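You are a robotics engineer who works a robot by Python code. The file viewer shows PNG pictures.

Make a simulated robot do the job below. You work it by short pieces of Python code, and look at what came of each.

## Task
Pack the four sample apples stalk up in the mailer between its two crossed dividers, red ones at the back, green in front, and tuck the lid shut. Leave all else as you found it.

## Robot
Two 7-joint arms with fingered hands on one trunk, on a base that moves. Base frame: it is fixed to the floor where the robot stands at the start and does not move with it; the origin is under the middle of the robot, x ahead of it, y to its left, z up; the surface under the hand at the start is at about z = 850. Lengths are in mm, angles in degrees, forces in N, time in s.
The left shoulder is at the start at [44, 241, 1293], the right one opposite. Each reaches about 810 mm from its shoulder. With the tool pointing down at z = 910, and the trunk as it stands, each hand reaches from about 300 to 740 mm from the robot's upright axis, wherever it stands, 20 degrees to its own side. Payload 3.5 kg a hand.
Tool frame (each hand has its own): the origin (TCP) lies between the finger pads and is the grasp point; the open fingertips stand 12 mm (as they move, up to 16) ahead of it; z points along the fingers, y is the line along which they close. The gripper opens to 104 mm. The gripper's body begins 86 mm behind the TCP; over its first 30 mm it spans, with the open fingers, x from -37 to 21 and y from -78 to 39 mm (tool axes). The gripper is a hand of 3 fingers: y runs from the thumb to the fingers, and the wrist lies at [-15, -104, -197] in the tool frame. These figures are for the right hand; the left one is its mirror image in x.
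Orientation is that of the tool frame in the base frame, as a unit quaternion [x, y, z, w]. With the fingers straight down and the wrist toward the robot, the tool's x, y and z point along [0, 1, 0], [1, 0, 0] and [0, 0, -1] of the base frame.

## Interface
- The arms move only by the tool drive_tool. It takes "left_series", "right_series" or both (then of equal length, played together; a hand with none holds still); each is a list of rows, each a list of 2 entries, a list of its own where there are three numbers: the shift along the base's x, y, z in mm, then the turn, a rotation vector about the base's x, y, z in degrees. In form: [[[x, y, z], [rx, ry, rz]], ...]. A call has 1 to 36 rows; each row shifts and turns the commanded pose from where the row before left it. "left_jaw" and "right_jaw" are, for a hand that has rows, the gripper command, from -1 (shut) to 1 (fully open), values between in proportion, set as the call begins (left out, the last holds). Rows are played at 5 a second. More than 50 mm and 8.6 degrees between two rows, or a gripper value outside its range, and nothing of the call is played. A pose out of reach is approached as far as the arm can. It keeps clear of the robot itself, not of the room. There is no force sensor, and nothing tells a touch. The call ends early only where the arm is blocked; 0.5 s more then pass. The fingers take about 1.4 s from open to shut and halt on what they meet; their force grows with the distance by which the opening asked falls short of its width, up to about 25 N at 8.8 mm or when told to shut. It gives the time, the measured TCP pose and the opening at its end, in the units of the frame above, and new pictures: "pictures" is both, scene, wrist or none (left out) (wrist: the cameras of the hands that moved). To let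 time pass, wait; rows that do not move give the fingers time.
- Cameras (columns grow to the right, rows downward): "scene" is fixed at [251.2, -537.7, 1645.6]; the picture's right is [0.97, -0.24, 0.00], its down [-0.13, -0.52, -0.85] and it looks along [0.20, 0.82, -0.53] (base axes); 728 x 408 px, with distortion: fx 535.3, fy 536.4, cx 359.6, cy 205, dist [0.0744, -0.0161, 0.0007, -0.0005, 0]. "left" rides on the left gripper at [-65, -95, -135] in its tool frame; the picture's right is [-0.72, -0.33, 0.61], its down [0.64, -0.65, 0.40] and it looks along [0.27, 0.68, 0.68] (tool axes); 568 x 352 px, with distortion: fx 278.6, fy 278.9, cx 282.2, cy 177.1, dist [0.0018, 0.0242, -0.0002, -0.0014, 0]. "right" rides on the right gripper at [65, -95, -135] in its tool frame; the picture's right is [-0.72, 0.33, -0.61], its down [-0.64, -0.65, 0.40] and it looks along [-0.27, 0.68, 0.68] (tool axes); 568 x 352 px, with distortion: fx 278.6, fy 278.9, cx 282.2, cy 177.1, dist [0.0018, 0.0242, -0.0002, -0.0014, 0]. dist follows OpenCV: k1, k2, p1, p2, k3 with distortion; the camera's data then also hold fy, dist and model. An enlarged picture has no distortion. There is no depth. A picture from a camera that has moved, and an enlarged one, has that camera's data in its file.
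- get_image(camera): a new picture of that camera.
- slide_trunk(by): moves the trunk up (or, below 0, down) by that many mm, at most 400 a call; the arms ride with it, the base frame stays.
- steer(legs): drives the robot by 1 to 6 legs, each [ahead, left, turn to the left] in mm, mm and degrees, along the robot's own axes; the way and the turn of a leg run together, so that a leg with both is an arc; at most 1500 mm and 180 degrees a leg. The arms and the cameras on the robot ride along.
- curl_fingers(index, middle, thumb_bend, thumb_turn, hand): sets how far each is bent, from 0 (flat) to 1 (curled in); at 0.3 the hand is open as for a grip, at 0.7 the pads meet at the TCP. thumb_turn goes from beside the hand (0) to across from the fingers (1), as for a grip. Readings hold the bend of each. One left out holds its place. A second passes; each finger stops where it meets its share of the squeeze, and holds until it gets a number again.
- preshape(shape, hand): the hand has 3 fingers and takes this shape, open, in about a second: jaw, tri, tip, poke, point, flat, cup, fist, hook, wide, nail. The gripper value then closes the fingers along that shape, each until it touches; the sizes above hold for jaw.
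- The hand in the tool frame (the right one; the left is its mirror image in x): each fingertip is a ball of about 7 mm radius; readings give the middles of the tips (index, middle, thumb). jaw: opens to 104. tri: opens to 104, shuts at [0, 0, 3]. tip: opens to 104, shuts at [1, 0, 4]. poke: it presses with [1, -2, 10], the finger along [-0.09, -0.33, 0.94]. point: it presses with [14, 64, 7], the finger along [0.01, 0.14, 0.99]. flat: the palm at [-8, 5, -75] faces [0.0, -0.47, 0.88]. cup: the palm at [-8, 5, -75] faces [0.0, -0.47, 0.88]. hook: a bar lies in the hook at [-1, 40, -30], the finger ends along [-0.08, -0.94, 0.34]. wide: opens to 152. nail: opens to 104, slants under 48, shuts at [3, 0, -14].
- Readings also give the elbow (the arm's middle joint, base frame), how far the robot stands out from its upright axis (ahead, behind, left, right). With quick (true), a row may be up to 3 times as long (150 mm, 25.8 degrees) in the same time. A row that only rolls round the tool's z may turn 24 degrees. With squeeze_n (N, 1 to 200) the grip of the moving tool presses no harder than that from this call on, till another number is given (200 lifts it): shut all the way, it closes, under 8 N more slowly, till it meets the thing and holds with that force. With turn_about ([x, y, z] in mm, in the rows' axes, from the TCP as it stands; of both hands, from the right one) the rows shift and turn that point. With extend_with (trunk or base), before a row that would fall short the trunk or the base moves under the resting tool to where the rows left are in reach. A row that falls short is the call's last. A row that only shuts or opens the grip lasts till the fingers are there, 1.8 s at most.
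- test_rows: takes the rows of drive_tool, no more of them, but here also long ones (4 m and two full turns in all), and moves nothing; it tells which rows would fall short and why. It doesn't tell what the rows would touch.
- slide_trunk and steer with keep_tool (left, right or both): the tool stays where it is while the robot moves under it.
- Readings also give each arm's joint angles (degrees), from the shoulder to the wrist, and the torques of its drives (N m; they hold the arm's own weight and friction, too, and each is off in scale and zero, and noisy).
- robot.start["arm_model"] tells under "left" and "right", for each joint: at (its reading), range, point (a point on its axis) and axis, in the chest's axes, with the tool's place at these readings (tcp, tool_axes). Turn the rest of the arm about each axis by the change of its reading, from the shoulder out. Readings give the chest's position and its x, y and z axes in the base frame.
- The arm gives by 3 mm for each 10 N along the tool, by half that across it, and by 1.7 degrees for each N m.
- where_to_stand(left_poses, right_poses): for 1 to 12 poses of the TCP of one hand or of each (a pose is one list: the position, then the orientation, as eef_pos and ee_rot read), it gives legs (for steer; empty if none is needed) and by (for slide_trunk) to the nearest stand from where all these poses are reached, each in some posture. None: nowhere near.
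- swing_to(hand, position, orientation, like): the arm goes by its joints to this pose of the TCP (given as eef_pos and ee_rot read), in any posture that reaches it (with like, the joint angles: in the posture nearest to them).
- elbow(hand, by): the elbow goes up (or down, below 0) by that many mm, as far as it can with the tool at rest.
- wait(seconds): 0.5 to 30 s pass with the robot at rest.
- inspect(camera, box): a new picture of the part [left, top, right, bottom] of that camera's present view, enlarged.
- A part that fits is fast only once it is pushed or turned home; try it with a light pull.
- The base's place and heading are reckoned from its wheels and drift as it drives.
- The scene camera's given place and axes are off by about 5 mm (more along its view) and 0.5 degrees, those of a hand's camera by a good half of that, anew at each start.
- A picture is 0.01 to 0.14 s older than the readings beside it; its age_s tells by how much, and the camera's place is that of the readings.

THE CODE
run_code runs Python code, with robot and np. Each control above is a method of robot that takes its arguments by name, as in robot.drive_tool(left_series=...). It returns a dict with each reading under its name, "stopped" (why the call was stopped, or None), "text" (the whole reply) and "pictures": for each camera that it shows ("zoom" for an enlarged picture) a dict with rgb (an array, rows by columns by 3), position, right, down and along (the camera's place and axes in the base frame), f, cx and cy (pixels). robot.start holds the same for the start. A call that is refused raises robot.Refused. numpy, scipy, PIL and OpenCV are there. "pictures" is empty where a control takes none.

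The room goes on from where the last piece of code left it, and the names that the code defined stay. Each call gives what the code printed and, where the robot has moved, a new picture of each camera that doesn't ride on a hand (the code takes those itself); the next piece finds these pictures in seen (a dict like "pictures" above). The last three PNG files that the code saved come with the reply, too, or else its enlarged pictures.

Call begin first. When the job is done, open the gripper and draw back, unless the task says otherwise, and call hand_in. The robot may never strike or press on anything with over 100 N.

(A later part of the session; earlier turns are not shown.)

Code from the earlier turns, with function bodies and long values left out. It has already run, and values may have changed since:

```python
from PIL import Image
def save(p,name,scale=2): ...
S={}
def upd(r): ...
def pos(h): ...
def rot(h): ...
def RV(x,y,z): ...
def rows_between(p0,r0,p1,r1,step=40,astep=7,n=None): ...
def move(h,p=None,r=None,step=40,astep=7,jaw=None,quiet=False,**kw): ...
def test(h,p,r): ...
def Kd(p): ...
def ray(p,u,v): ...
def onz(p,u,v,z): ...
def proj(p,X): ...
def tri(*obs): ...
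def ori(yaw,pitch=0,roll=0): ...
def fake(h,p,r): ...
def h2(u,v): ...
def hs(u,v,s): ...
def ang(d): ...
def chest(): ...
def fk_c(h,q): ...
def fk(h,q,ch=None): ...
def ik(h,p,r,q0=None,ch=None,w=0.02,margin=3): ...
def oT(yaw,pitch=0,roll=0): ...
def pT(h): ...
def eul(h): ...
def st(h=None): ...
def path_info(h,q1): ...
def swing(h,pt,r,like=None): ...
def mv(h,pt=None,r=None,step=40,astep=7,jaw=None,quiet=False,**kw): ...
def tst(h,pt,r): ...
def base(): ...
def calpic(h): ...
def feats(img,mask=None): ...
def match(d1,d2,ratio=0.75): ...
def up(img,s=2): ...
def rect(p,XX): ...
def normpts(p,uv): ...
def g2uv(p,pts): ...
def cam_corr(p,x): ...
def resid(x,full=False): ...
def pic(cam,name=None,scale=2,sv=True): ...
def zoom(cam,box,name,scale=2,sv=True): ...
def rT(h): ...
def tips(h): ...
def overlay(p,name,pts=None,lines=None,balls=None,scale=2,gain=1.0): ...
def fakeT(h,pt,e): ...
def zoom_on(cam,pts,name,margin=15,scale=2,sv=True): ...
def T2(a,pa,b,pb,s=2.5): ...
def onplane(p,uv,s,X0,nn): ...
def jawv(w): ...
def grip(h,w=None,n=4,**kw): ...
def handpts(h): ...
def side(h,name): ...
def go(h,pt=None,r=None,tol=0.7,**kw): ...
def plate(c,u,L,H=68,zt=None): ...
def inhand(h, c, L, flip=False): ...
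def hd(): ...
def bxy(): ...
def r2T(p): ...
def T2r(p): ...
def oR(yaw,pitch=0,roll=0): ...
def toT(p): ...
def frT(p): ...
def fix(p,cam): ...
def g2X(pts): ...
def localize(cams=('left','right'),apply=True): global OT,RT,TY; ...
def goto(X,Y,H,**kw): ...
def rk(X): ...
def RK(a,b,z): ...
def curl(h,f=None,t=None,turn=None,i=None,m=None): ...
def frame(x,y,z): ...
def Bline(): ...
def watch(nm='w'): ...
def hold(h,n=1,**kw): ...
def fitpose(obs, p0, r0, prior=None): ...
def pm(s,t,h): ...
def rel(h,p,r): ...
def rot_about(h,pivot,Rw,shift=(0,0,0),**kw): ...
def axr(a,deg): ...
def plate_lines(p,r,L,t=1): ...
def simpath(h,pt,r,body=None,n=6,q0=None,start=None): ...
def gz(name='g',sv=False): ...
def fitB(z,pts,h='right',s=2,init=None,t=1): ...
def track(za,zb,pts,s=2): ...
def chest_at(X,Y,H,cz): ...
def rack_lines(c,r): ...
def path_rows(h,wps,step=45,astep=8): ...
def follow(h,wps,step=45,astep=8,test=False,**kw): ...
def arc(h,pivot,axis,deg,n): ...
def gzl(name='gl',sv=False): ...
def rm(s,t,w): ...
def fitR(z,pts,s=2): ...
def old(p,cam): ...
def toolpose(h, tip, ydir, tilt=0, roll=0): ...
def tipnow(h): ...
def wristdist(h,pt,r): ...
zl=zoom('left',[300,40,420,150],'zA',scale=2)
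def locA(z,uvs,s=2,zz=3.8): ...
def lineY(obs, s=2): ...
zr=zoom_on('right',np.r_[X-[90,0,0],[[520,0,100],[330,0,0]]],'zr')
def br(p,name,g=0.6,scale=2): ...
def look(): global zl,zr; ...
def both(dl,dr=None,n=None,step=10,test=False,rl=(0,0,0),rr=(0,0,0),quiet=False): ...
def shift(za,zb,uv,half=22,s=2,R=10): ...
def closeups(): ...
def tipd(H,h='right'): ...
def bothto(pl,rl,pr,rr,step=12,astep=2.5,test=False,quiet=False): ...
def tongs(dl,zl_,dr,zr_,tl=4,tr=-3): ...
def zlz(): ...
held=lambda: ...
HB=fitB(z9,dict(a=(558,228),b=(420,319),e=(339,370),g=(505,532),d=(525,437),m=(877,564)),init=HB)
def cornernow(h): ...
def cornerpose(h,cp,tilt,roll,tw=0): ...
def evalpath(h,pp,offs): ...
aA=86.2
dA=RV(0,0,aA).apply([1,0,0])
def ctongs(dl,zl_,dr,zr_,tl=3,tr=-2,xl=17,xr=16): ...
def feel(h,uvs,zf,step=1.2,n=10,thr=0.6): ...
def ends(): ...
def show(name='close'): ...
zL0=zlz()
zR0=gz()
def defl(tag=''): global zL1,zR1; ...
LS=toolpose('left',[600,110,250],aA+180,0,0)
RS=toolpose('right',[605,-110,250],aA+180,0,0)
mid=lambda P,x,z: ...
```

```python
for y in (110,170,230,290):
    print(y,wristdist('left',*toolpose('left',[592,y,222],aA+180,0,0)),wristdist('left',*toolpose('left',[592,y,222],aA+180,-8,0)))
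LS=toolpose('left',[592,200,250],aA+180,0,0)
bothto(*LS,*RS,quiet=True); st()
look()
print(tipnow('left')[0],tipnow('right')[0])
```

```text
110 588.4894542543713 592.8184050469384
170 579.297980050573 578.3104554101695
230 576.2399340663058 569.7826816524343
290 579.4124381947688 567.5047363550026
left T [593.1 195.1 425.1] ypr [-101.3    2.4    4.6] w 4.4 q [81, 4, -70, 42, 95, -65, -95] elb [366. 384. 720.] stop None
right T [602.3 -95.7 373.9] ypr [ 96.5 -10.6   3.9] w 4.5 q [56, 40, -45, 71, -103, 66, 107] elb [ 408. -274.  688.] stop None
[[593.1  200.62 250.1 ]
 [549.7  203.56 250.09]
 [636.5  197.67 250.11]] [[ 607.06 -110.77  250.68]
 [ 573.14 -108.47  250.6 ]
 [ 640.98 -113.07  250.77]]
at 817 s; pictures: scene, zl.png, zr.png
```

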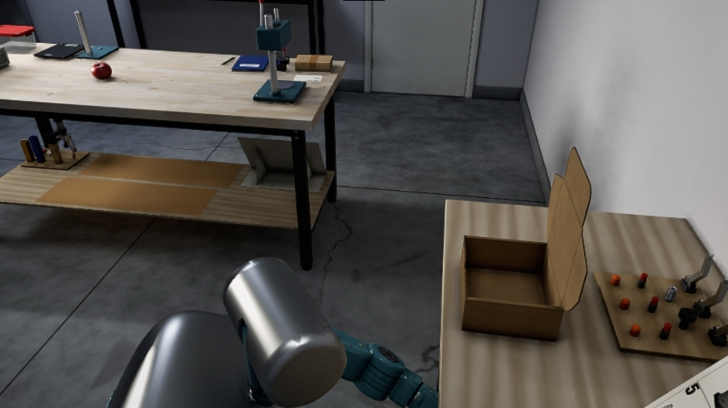

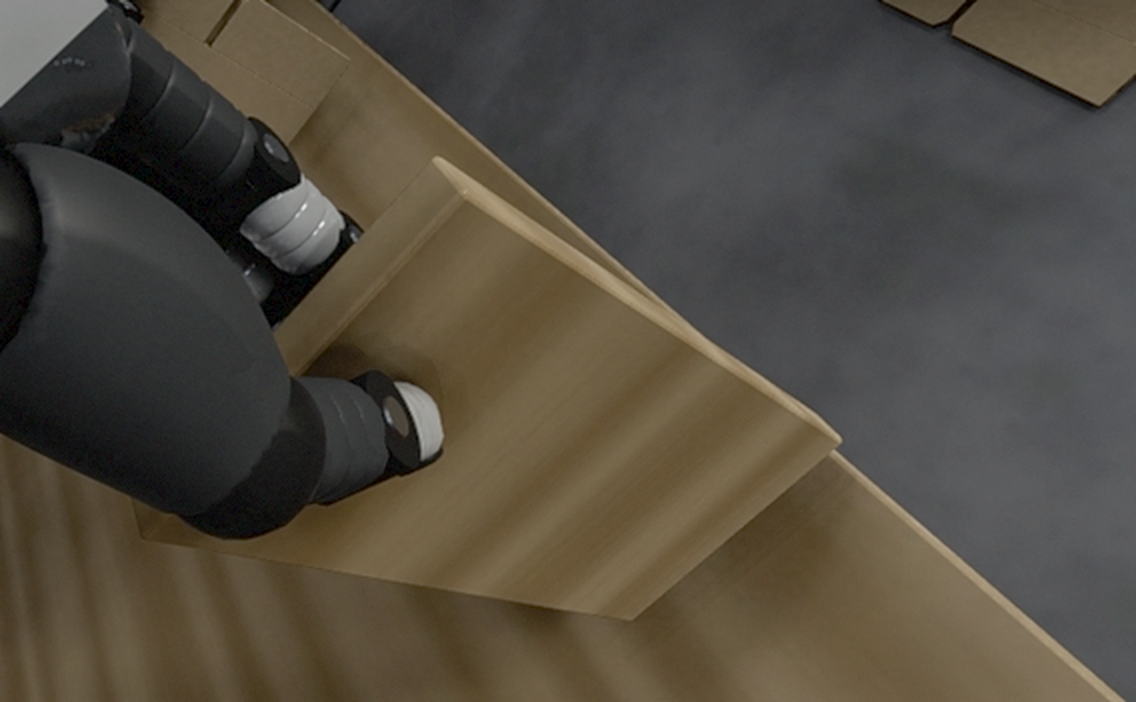

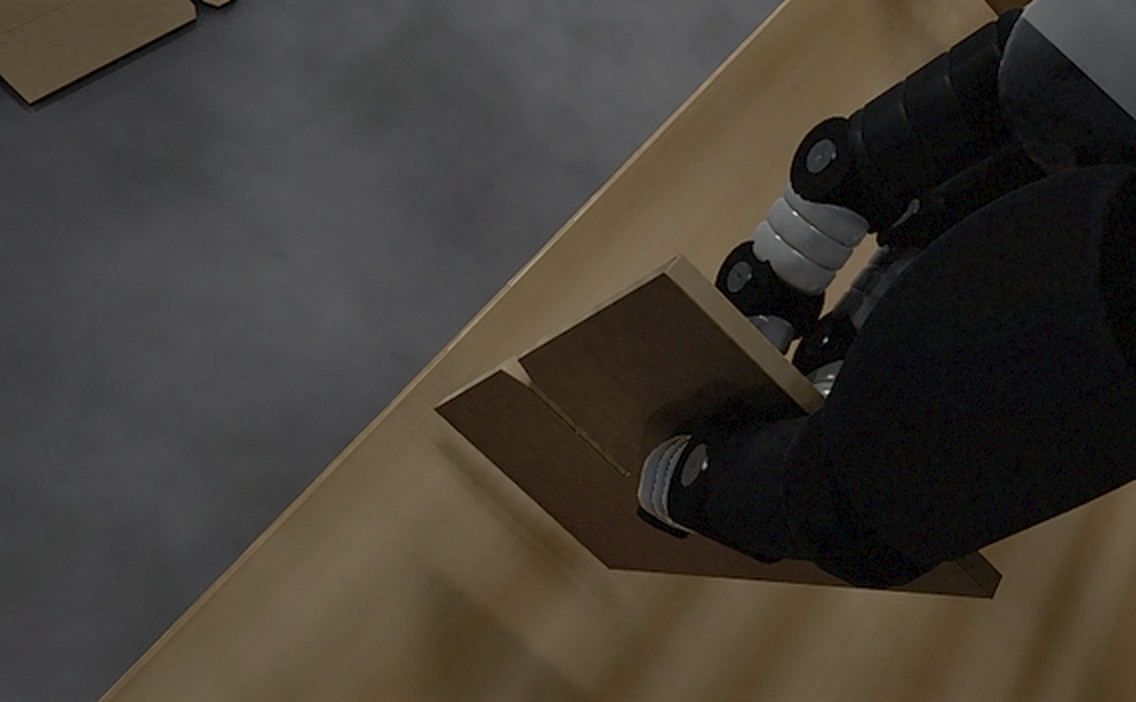

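```python
h='left'
HR_=fitR(zl,dict(a=(466,193),a2=(435,156),b=(842,440),c=(631,620),d=(143,540)))
a=toolpose('left',[594,215,236],aA+180,0,0); go(h,*a,step=8,astep=2)
z0=zlz()
for k in range(7):
    both([0,0,-1.5],[0,0,0],quiet=True); z1=zlz(); print(np.round(tipnow(h)[0][:,2],1),shift(z0,z1,(466,190),half=9),shift(z0,z1,(150,530),half=8),S['left_fingertips'])
br(z1,'zl')
```

```text
fit rms 1.45 max 2.7
rack in hand: centre [-5.17 -7.87 76.21] long [-0.07 -0.04  1.  ] width [-0.99  0.12 -0.06] tip [-11.59 -11.77 173.93]
left T [593.5 208.  411.1] ypr [-100.8    2.1    4.2] w 4.0 q [80, 3, -70, 36, 96, -66, -100] elb [368. 380. 717.] stop None
[234.1 233.7 234.5] [ 0.49 -0.26  0.98] [-0.02  0.53  0.98] [[-6.0, 6.0, 4.5], [10.7, 3.9, 3.8], [-0.1, -16.1, 3.0]]
[233.8 233.4 234.2] [0.54 0.34 0.98] [-0.05  0.56  0.98] [[-6.0, 6.0, 4.5], [10.7, 3.9, 3.8], [-0.1, -16.1, 3.0]]
[231.5 231.2 231.8] [2.56 0.29 0.96] [-3.04 -2.83  0.97] [[-4.9, 7.6, 4.4], [11.6, 3.7, 2.7], [-0.1, -16.1, 3.0]]
[230.3 229.9 230.7] [2.5  0.32 0.96] [-3.02 -3.02  0.97] [[-4.9, 7.6, 4.4], [11.6, 3.7, 2.7], [-0.1, -16.1, 3.0]]
[227.7 227.3 228.1] [2.53 0.3  0.96] [-3.06 -2.99  0.98] [[-4.9, 7.6, 4.4], [11.6, 3.7, 2.7], [-0.1, -16.1, 3.0]]
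[227.6 227.2 228. ] [ 2.5  -0.34  0.96] [-3.04 -3.03  0.98] [[-4.9, 7.6, 4.4], [11.6, 3.7, 2.7], [-0.1, -16.1, 3.0]]
[225.8 225.4 226.2] [2.5  0.33 0.96] [-3.05 -3.04  0.98] [[-4.9, 7.6, 4.4], [11.6, 3.7, 2.7], [-0.1, -16.1, 3.0]]
at 824 s; pictures: scene, zl.png
```

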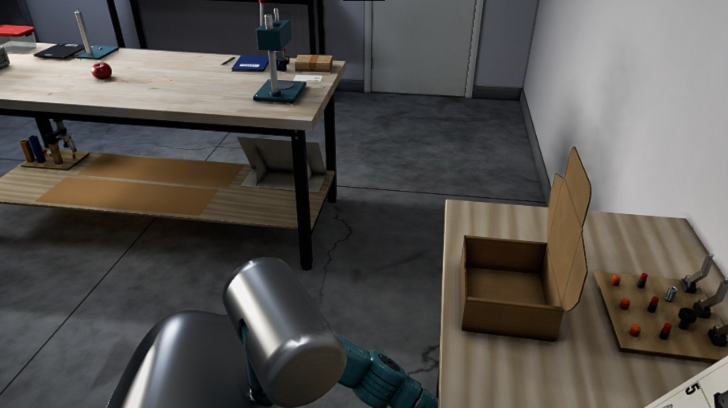

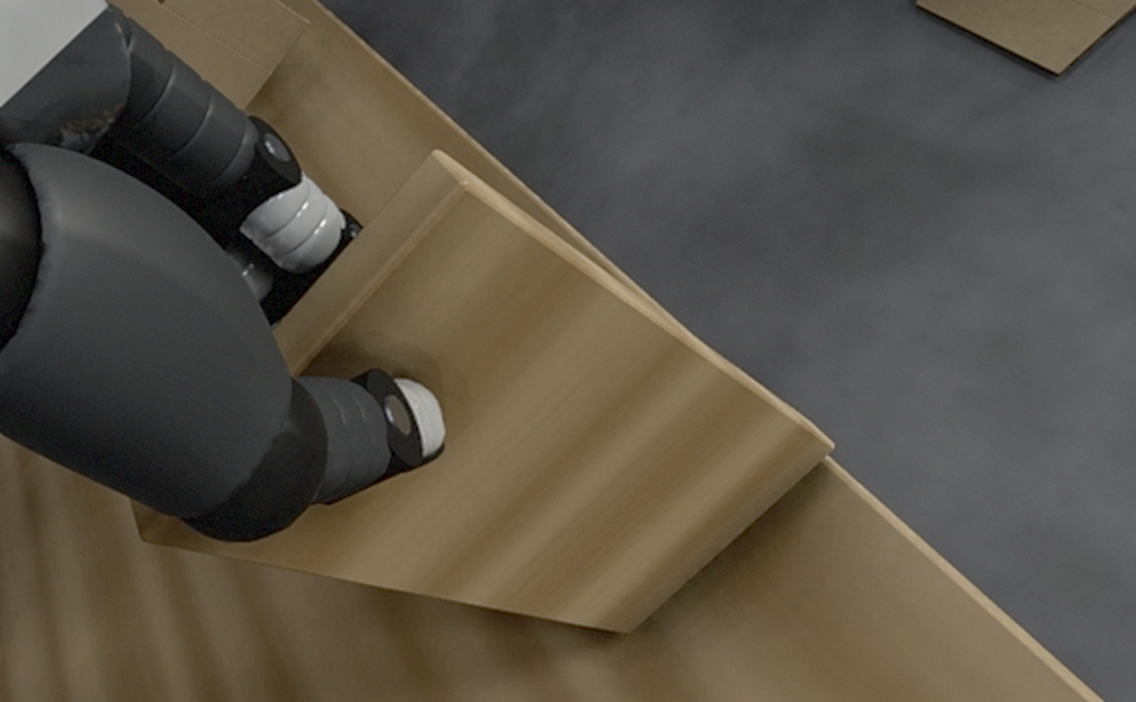

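```python
z0=zlz()
for k in range(6):
    both([0,0,-1.5],[0,0,0],quiet=True); z1=zlz(); s1=shift(z0,z1,(466,184),half=9); s2=shift(z0,z1,(146,530),half=8)
    print(np.round(tipnow(h)[0][:,2],1),s1,s2,S['left_fingertips'],S['left_joint torques'],S['left_joint angles'][3])
    if np.hypot(*s1[:2])>3: break
br(z1,'zl')
zz=zoom_on('right',list(tipnow('left')[0])+[pT('left')],'g',margin=10,sv=False); br(zz,'g')
```

```text
[224.9 224.5 225.3] [-1.68 -1.13  0.98] [-0.05 -0.09  0.99] [[-4.9, 7.6, 4.4], [11.6, 3.7, 2.7], [-0.1, -16.1, 3.0]] [15.09, -1.33, 1.45, 2.27, 0.47, -0.25, 0.09] 28.1
[224.6 224.3 224.9] [-1.14  0.06  0.99] [-0.87 -0.72  0.96] [[-4.9, 7.6, 4.4], [11.6, 3.7, 2.7], [0.6, -15.4, 3.2]] [14.05, -1.58, 1.11, 2.06, 0.35, -0.32, 0.06] 27.5
[223.9 223.5 224.3] [-1.67 -0.24  0.98] [-1.1   0.02  0.98] [[-5.5, 6.2, 4.0], [11.6, 3.7, 2.7], [0.6, -15.4, 3.2]] [12.11, -0.38, 0.84, 1.96, 0.04, -0.24, 0.12] 27.7
[223.2 222.7 223.7] [-4.93 -0.94  0.97] [-1.91  0.03  0.98] [[-5.5, 6.2, 4.0], [11.6, 3.7, 2.7], [0.6, -15.4, 3.2]] [11.07, -0.61, 0.17, 1.18, -0.11, -0.49, 0.08] 25.0
at 825 s; pictures: scene, zl.png, g.png
```

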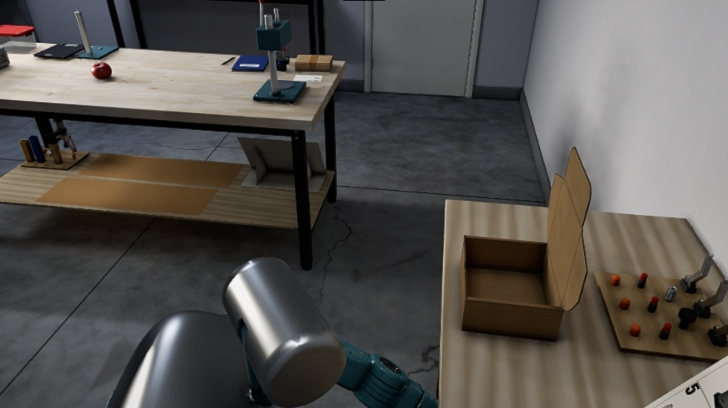

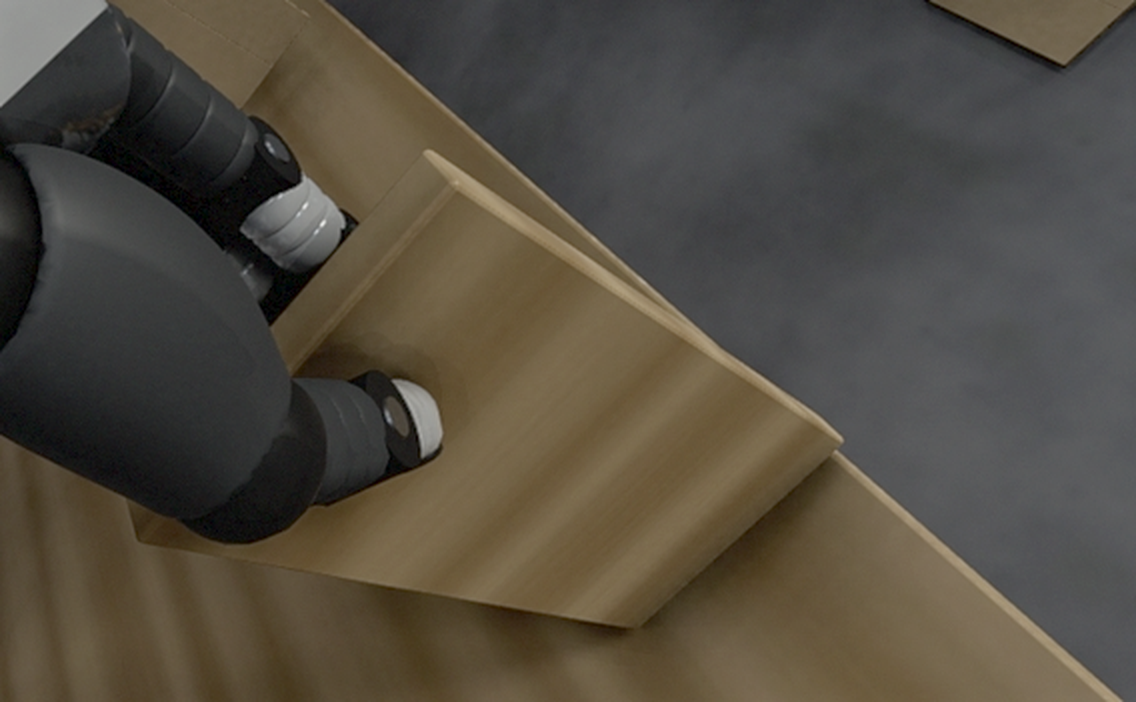

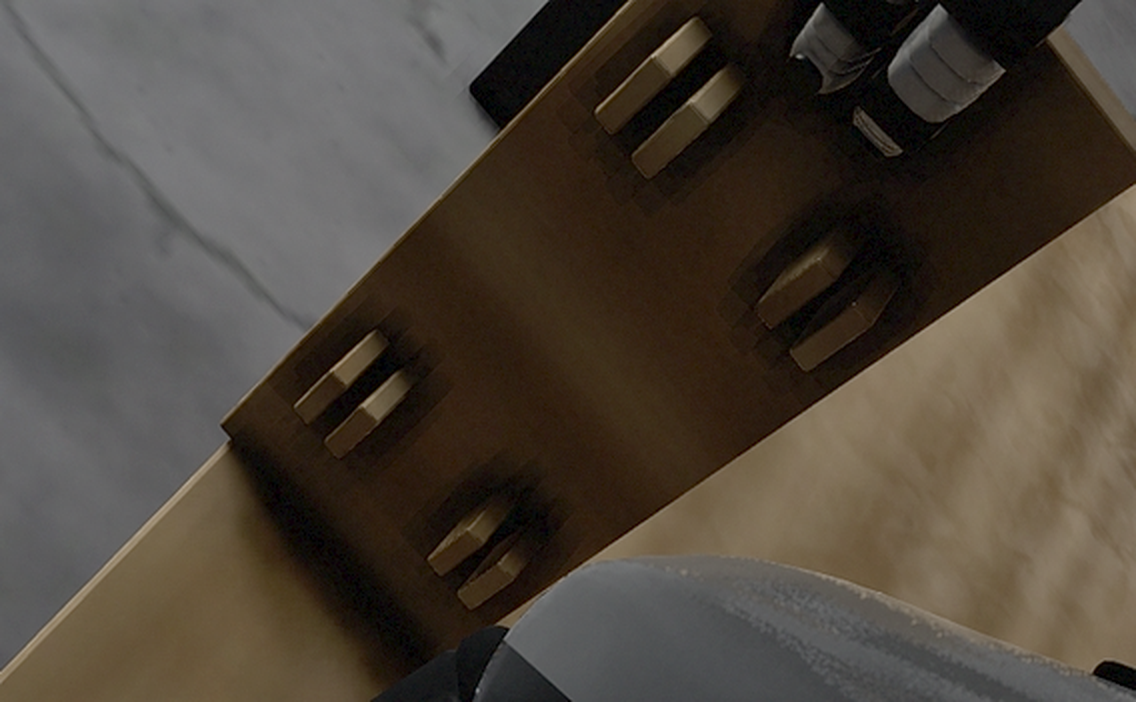

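```python
p_before=pT(h).copy()
both([0,0,3],[0,0,0],quiet=True)
grip('left',15,n=3)
r=oT(-100.8,2.1,1.0)
pt=np.array([593.5-9,pT(h)[1],394.0]); 
pt=pT(h).copy(); pt[2]=393.5
print(wristdist(h,pt,rot(h)))
go(h,pt,rot(h),step=3)
z1=zlz(); br(z1,'zl')
zz=zoom_on('right',list(tipnow('left')[0])+[pT('left')+[0,0,50]],'g',margin=10,sv=False); br(zz,'g')
print(S['left_joint torques'])
```

```text
left w 14.5 [[-6.2, 13.9, 4.3], [10.9, 13.7, 4.2], [0.1, -16.3, 3.3]] [0.65, 0.64, 0.64, 1.0] None
577.8374725622507
left T [594.4 209.8 394.1] ypr [-100.8    2.2    4.1] w 14.9 q [81, -2, -68, 23, 97, -66, -108] elb [373. 353. 722.] stop None
[14.34, -0.98, 1.02, 2.44, 0.47, -0.21, 0.11]
at 829 s; pictures: scene, zl.png, g.png
```

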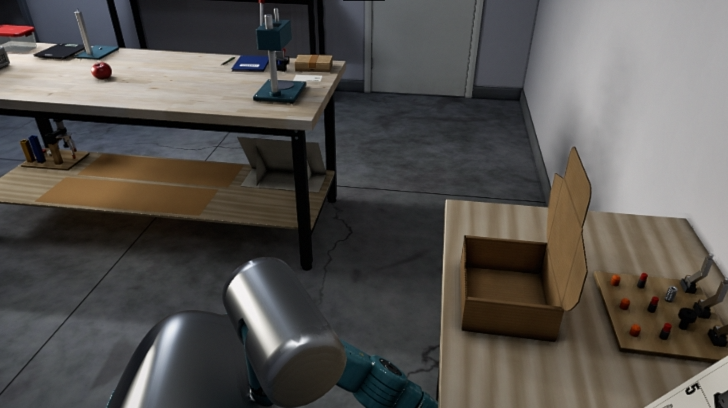

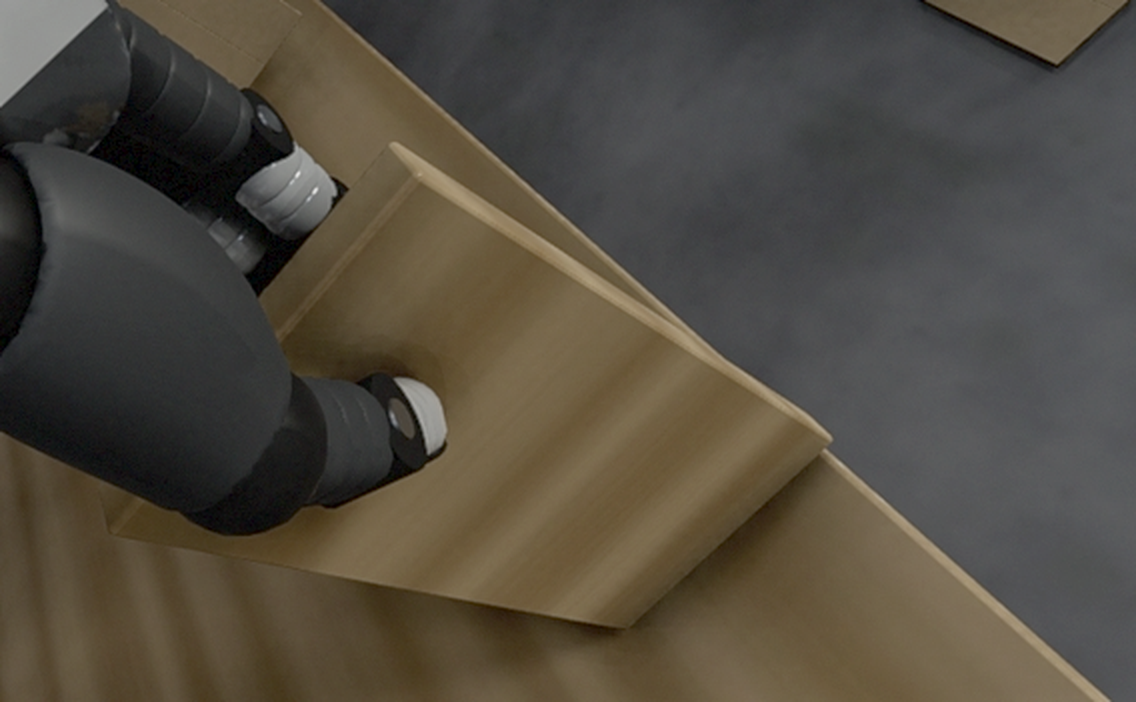

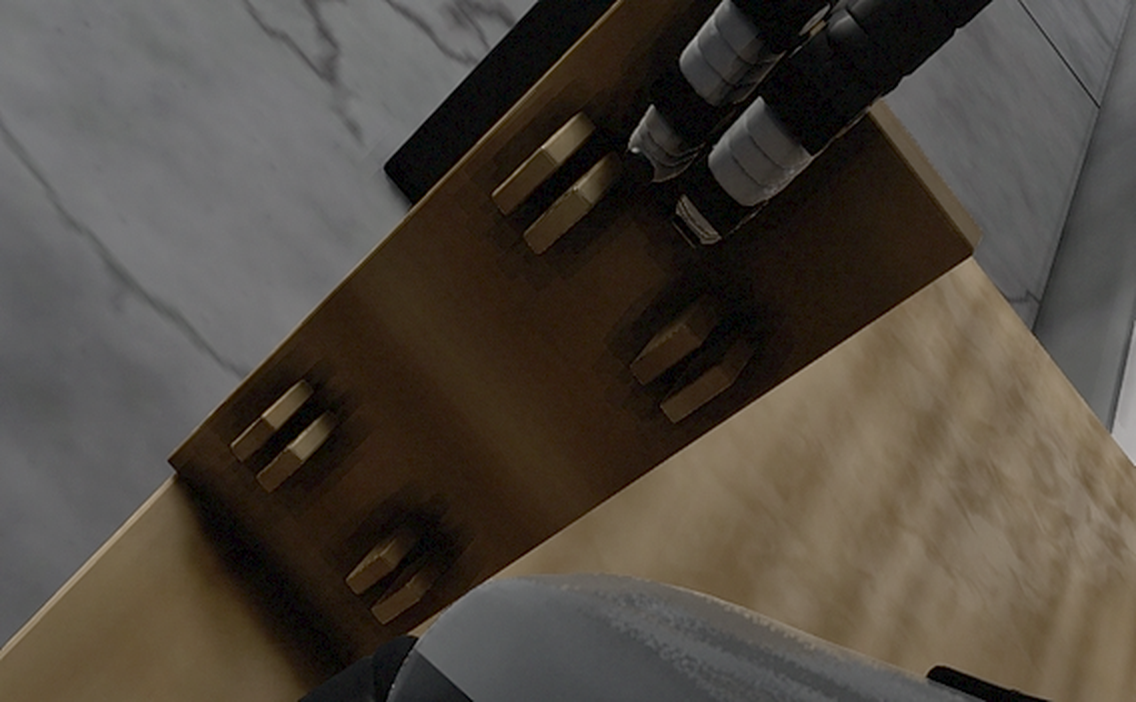

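```python
HB=fitB(zr,dict(a=(663,273),b=(519,360),e=(434,408),g=(610,567),d=(629,475),m=(992,597)),init=HB); tipd(HB)
a=toolpose('right',[607,-110,231],aA+180,0,0); go('right',*a,step=8,astep=2)
z0=gz()
for k in range(8):
    both([0,0,0],[0,0,-1.2],quiet=True); z1=gz(); s1=shift(z0,z1,(512,428),half=9); s2=shift(z0,z1,(868,548),half=8)
    print(np.round(tipnow('right')[0][:,2],1),s1,s2,S['right_joint torques'][:4])
    if max(np.hypot(*s1[:2]),np.hypot(*s2[:2]))>0.6: break
zb=z1
grip('left',None,n=3,squeeze_n=200)
z1=gz(); print(shift(zb,z1,(512,428),half=9),S['right_fingertips'])
look()
```

```text
fit rms 0.93 max 2.7
in hand: centre [-5.42 -7.5  44.94] long [-0.06  0.18  0.98] width [0.99 0.14 0.03] tip [ -9.9    6.73 124.55]
tips (s along, n, w) [[-51.6, -7.6, 8.0], [-61.6, -7.3, -6.9], [-41.2, 8.3, 2.4]]
right T [602.6 -93.3 354.9] ypr [ 94.1 -10.2   3.4] w 4.5 q [54, 38, -45, 67, -103, 63, 106] elb [ 405. -272.  682.] stop None
[229.8 229.9 229.7] [0.02 0.01 0.97] [-0.23  0.1   0.99] [9.72, 6.47, 3.86, 2.82]
[228.4 228.5 228.3] [ 0.04 -0.    0.97] [-0.25  0.1   0.99] [10.13, 5.13, 3.36, 2.28]
[228.  228.1 227.9] [0.05 0.01 0.98] [-0.25  0.1   0.99] [10.48, 5.52, 3.47, 2.22]
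[227.2 227.3 227.1] [0.05 0.01 0.98] [-0.24  0.11  0.99] [10.59, 5.49, 3.57, 2.61]
[226.4 226.5 226.3] [0.04 0.01 0.97] [-0.28  0.11  0.99] [10.27, 5.58, 3.37, 2.41]
[224.1 224.2 224. ] [ 0.03 -0.    0.98] [-0.25  0.1   0.99] [10.11, 5.14, 3.47, 2.24]
[222.9 222.9 222.8] [-0.02 -0.01  0.97] [-0.25  0.11  0.99] [10.37, 5.43, 3.46, 2.17]
[223.4 223.4 223.3] [0.06 0.01 0.97] [-0.26  0.11  0.99] [10.15, 5.13, 3.45, 2.34]
left w 5.7 [[-0.6, 11.2, 4.6], [12.5, 7.7, 4.4], [0.0, -10.5, 3.2]] [0.67, 0.69, 0.67, 1.0] None
[-0.03 -0.    0.97] [[4.4, -8.0, -6.9], [-9.8, -12.2, -17.1], [0.3, -22.5, 6.0]]
at 836 s; pictures: scene, zl.png, zr.png
```

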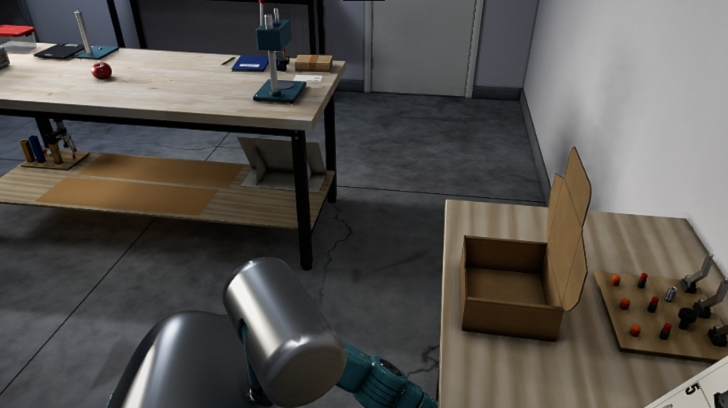

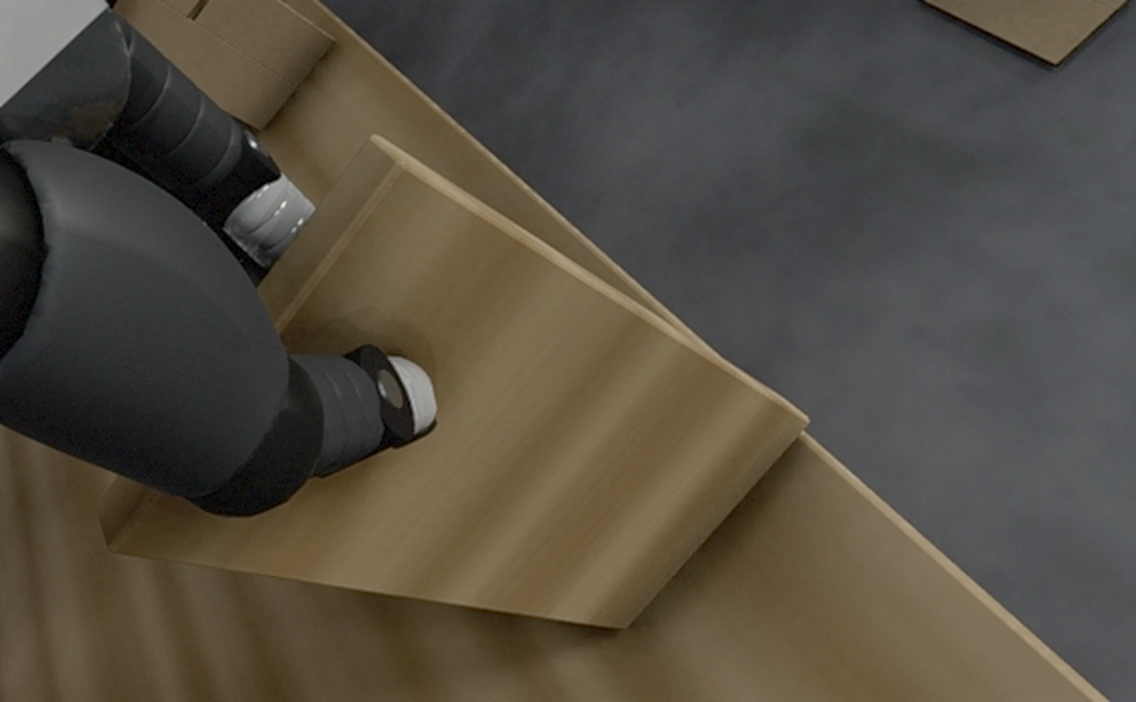

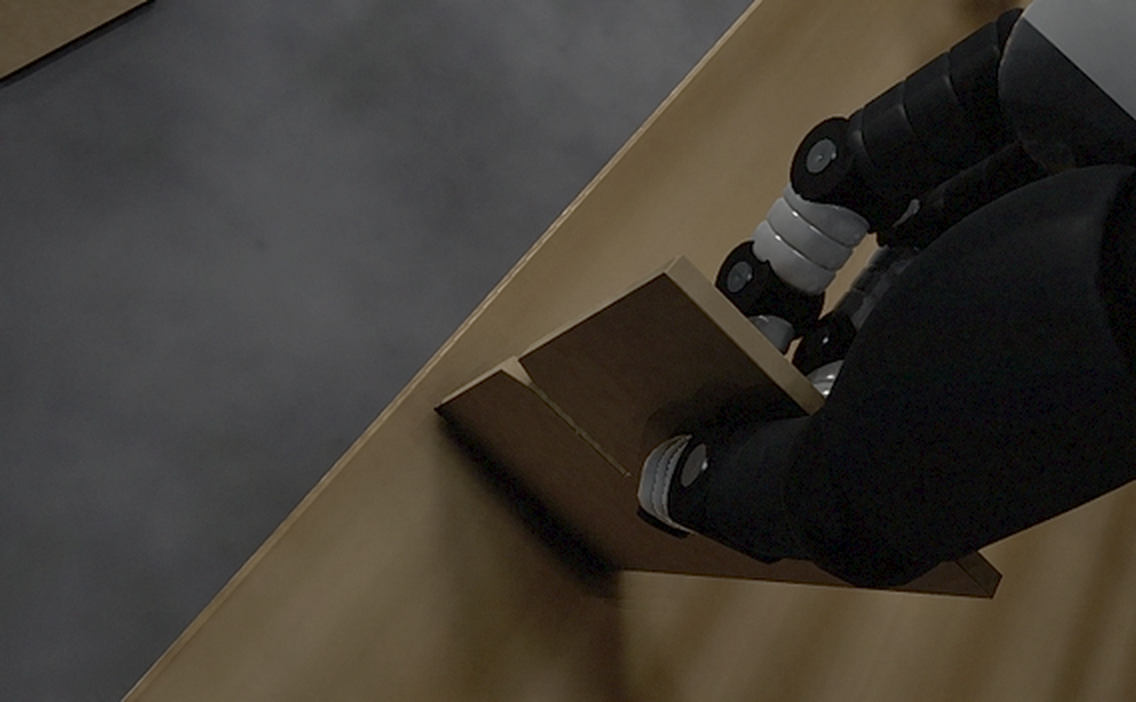

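```python
both([0,0,4],[0,0,0],n=2,quiet=True); upd(robot.wait(seconds=1))
z0=gz()
for k in range(6):
    both([0,0,0],[0,0,-1.0],quiet=True); z1=gz(); s1=shift(z0,z1,(512,428),half=9); s2=shift(z0,z1,(868,548),half=8)
    print(np.round(tipnow('right')[0][:,2],1),s1,s2,S['right_joint torques'][:4])
    if max(np.hypot(*s1[:2]),np.hypot(*s2[:2]))>0.6: break
print(S['left_fingertips'],S['right_fingertips'])
look()
```

```text
[222.1 222.1 222. ] [ 0.05 -0.    0.96] [-0.24  0.08  0.99] [10.13, 5.9, 2.99, 2.23]
[221.7 221.7 221.6] [0.22 0.22 0.83] [0.31 0.07 0.98] [9.23, 5.23, 3.23, 1.69]
[220.6 220.6 220.7] [0.19 0.35 0.72] [-3.52  0.07  0.97] [9.1, 5.42, 2.56, 1.84]
[[-6.4, 8.9, 3.6], [11.6, 9.3, 4.1], [1.2, -11.0, 1.5]] [[4.4, -8.0, -6.9], [-10.2, -14.0, -18.7], [0.3, -22.5, 6.0]]
at 840 s; pictures: scene, zl.png, zr.png
```

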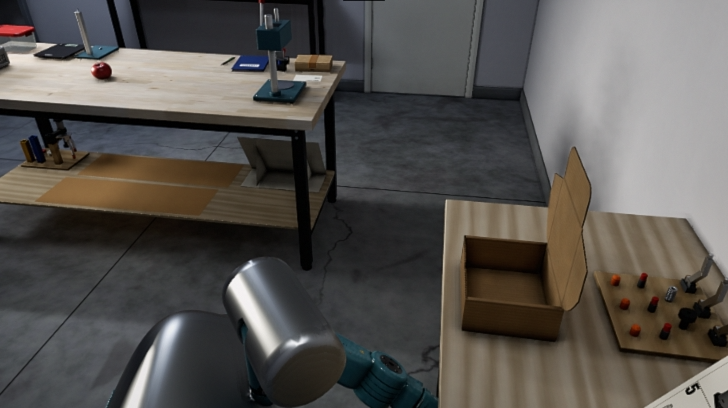

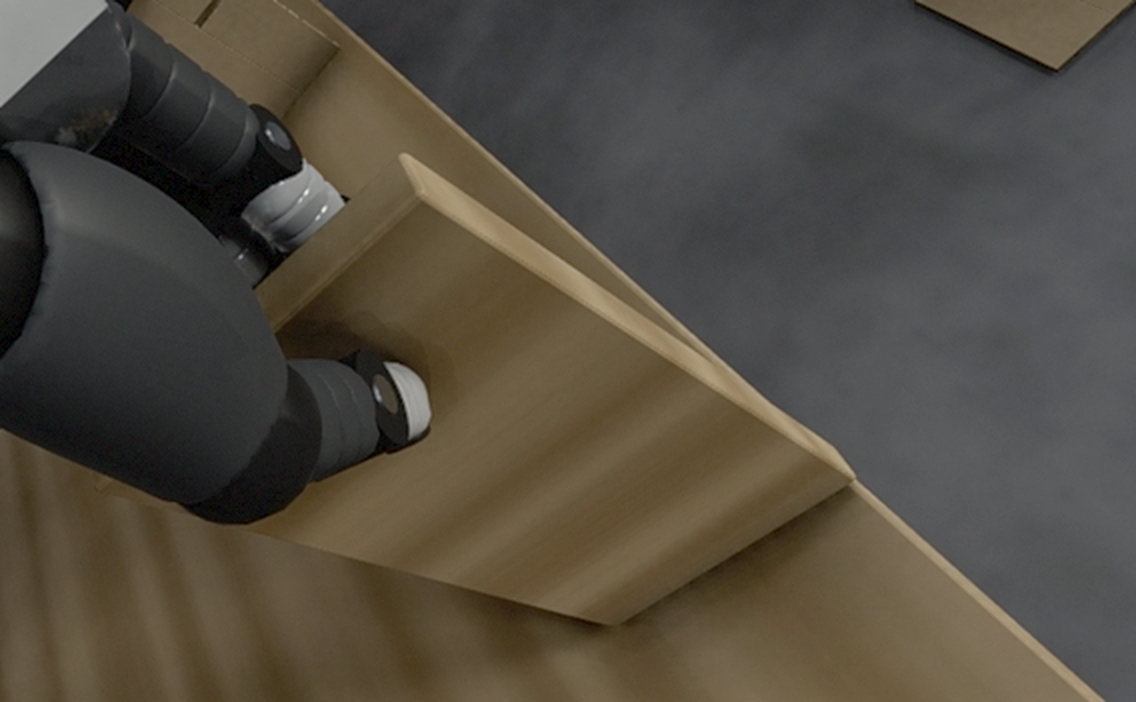

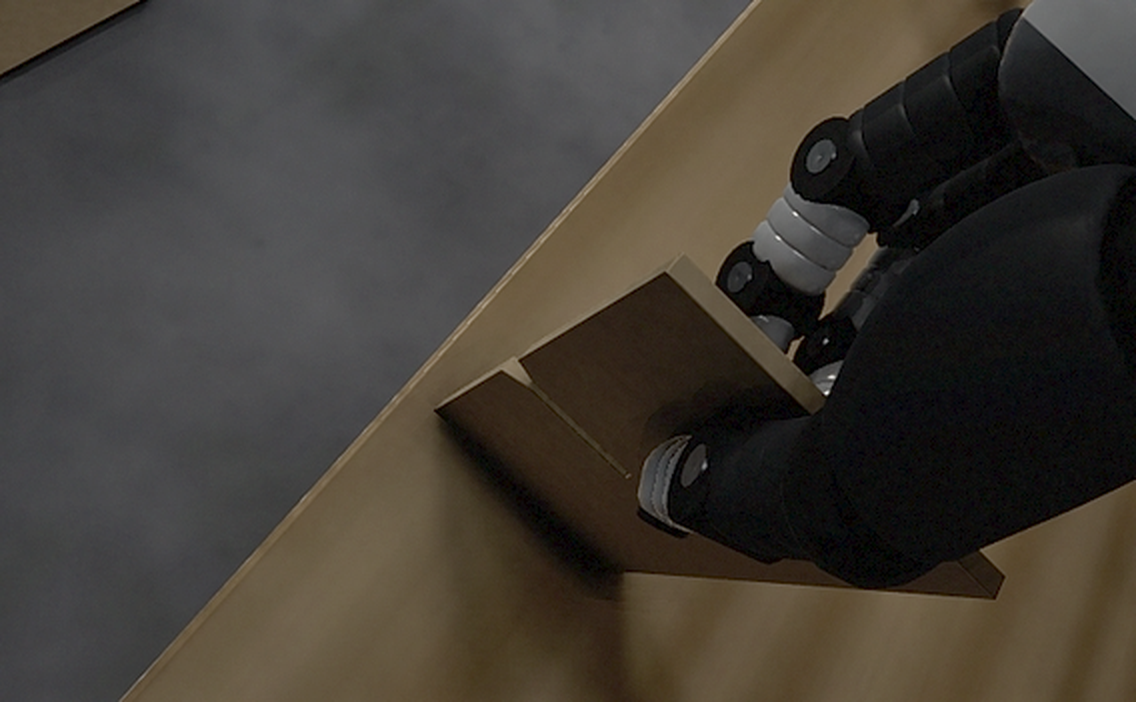

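```python
z0=zlz()
for k in range(8):
    upd(robot.wait(seconds=0.7)); z1=zlz()
    print(round(S['time'],1),S['left_fingertips'],S['left_gripper_width'],shift(z0,z1,(418,195),half=10,R=20),shift(z0,z1,(845,478),half=8,R=20))
br(z1,'zl')
```

```text
840.4 [[-4.9, 8.7, 4.3], [11.6, 9.3, 4.1], [1.2, -11.0, 1.5]] 5.2 [-0.88 -0.84  0.99] [-0.78 -1.17  0.99]
841.1 [[-4.4, 10.2, 3.6], [12.0, 7.6, 3.2], [-2.5, -11.0, 2.3]] 5.2 [ -4.07 -13.01   0.7 ] [2.1  4.93 0.79]
841.8 [[-4.4, 10.2, 3.6], [11.7, 8.2, 4.3], [-0.8, -10.4, 2.8]] 5.1 [ -4.21 -11.72   0.77] [2.11 4.91 0.79]
842.5 [[-4.4, 10.2, 3.6], [12.4, 9.4, 3.7], [1.1, -11.3, 2.7]] 5.2 [-4.3  -6.68  0.93] [ 8.85 11.14  0.79]
843.2 [[-4.4, 10.2, 3.6], [12.4, 9.4, 3.7], [1.1, -11.3, 2.7]] 5.3 [-3.88 -6.21  0.94] [ 8.88 11.11  0.79]
843.9 [[-3.2, 8.7, 3.3], [10.7, 9.0, 3.7], [2.4, -12.5, 3.2]] 5.3 [-2.07  1.2   0.99] [16.7  18.25  0.8 ]
844.6 [[-3.2, 8.7, 3.3], [10.7, 9.0, 3.7], [2.4, -12.5, 3.2]] 5.3 [-1.6   1.54  0.99] [ -5.86 -17.27   0.81]
845.3 [[-7.7, 7.4, 2.9], [11.3, 9.7, 4.4], [2.4, -12.5, 3.2]] 5.0 [-1.15  2.34  0.99] [ -5.1  -16.01   0.83]
at 845 s; pictures: scene, zl.png
```

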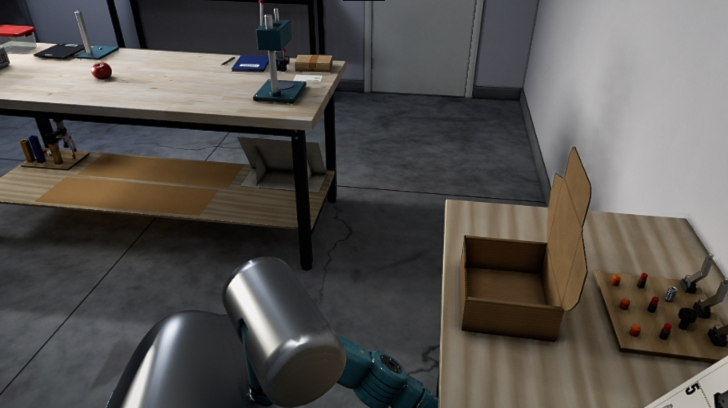

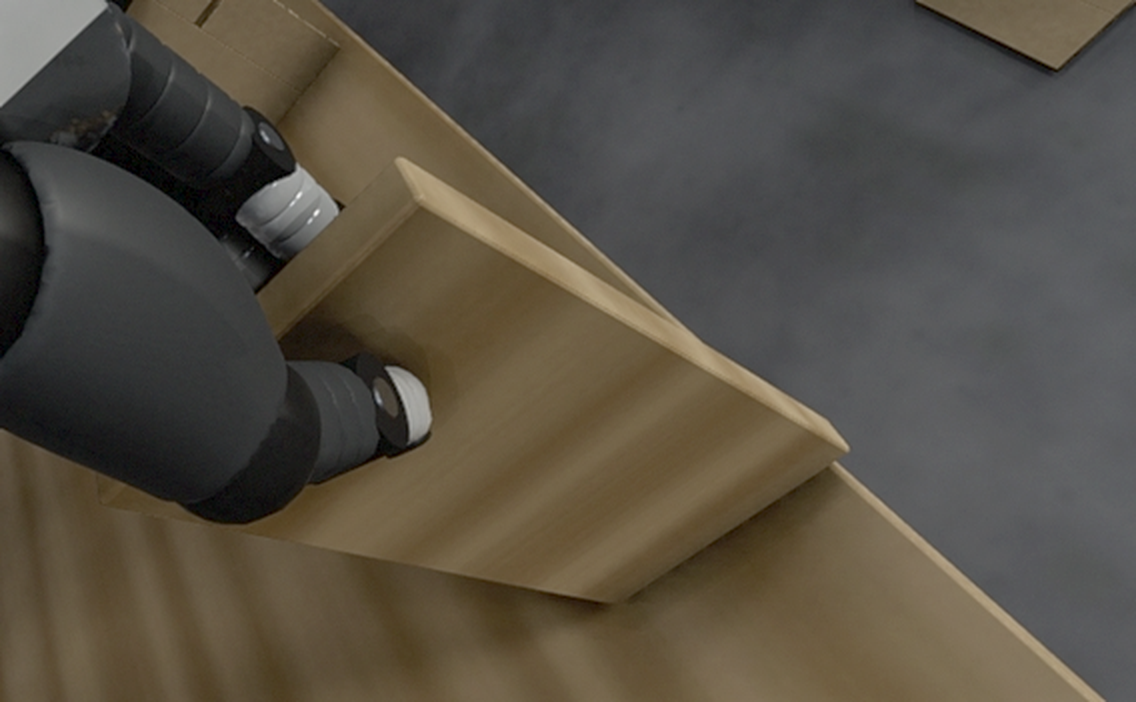

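```python
hold('left',1,squeeze_n=20)
curl('left',f=0.73,t=0.72)
def watchL(n=6,dt=0.7):
    z0=zlz()
    for k in range(n):
        upd(robot.wait(seconds=dt)); z1=zlz()
        print(round(S['time'],1),S['left_fingertips'],S['left_gripper_width'],shift(z0,z1,(415,195),half=12,R=20),shift(z0,z1,(830,455),half=14,R=20))
    br(z1,'zl'); return z1
zl=watchL()
```

```text
left curl {'index': 0.73, 'middle': 0.73, 'thumb_bend': 0.72} [[-4.8, 3.9, 0.6], [10.2, 6.6, 0.9], [3.3, -16.2, 5.2]] [0.72, 0.71, 0.7, 1.0]
847.5 [[-4.8, 3.9, 0.6], [10.2, 6.6, 0.9], [4.3, -17.6, 4.6]] 8.2 [1.34 1.03 0.83] [-0.05  0.06  0.99]
848.2 [[-4.8, 3.9, 0.6], [10.2, 6.6, 0.9], [4.3, -17.6, 4.6]] 8.2 [1.35 1.05 0.84] [-0.04  0.05  1.  ]
848.9 [[-4.8, 3.9, 0.6], [10.2, 6.6, 0.9], [4.3, -17.6, 4.6]] 8.2 [1.37 1.05 0.84] [-0.02  0.03  1.  ]
849.6 [[-4.8, 3.9, 0.6], [10.2, 6.6, 0.9], [4.3, -17.6, 4.6]] 8.2 [1.46 1.06 0.83] [-0.03  0.03  1.  ]
850.3 [[-4.8, 3.9, 0.6], [10.2, 6.6, 0.9], [4.3, -17.6, 4.6]] 8.2 [1.38 1.05 0.84] [-0.04  0.04  1.  ]
851.0 [[-4.8, 3.9, 0.6], [10.2, 6.6, 0.9], [4.3, -17.6, 4.6]] 8.2 [1.42 1.03 0.82] [-0.03  0.04  1.  ]
at 851 s; pictures: scene, zl.png
```

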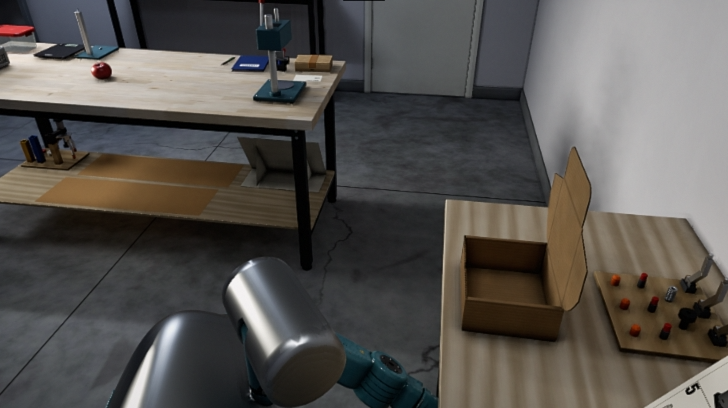

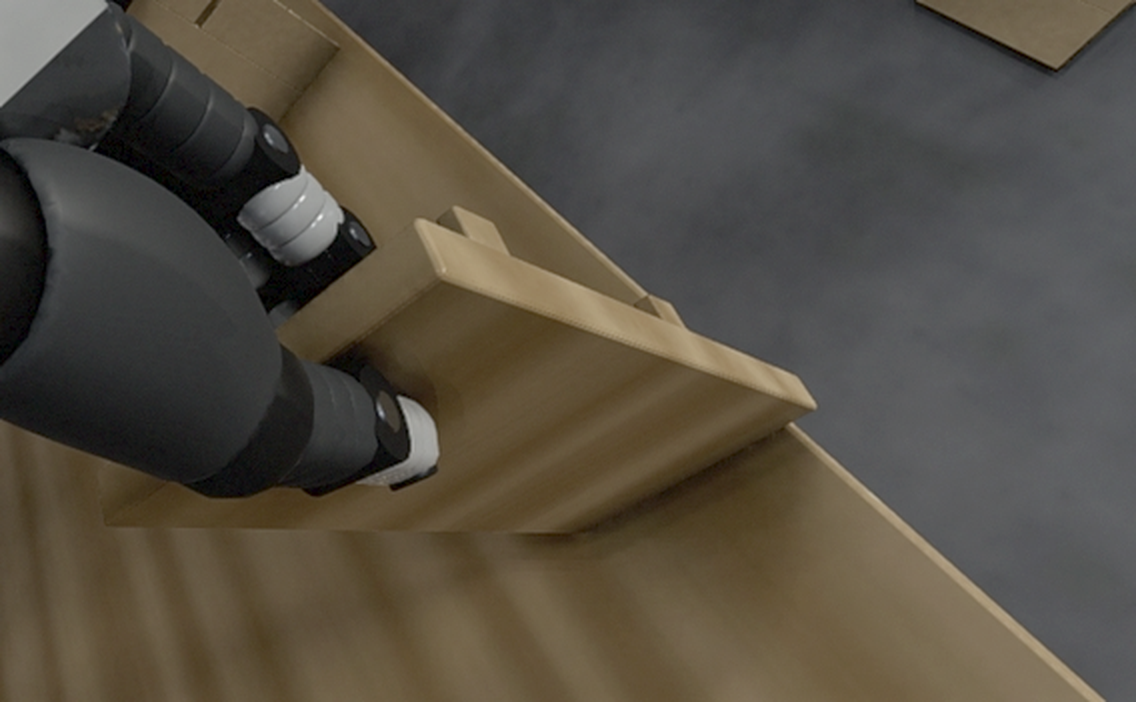

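```python
curl('left',f=0.78,t=0.76)
both([0,0,5],[0,0,0],n=2,quiet=True)
z0=zlz()
for k in range(3):
    upd(robot.wait(seconds=0.7)); z1=zlz(); print(S['left_fingertips'],S['left_bend'],np.abs(z1['rgb'].astype(float)-z0['rgb']).mean())
zl=z1; br(zl,'zl')
```

```text
left curl {'index': 0.78, 'middle': 0.78, 'thumb_bend': 0.76} [[-6.5, 2.9, 1.3], [11.9, 4.6, 1.4], [3.6, -16.8, 4.9]] [0.72, 0.71, 0.7, 1.0]
[[-6.5, 2.9, 1.3], [11.6, 4.0, 0.3], [3.6, -16.8, 4.9]] [0.72, 0.71, 0.7, 1.0] 2.748752725278547
[[-6.5, 2.9, 1.3], [11.6, 4.0, 0.3], [3.6, -16.8, 4.9]] [0.72, 0.71, 0.7, 1.0] 0.9969319716972299
[[-6.5, 2.9, 1.3], [11.6, 4.0, 0.3], [3.6, -16.8, 4.9]] [0.72, 0.71, 0.7, 1.0] 5.854393215895564
at 855 s; pictures: scene, zl.png
```

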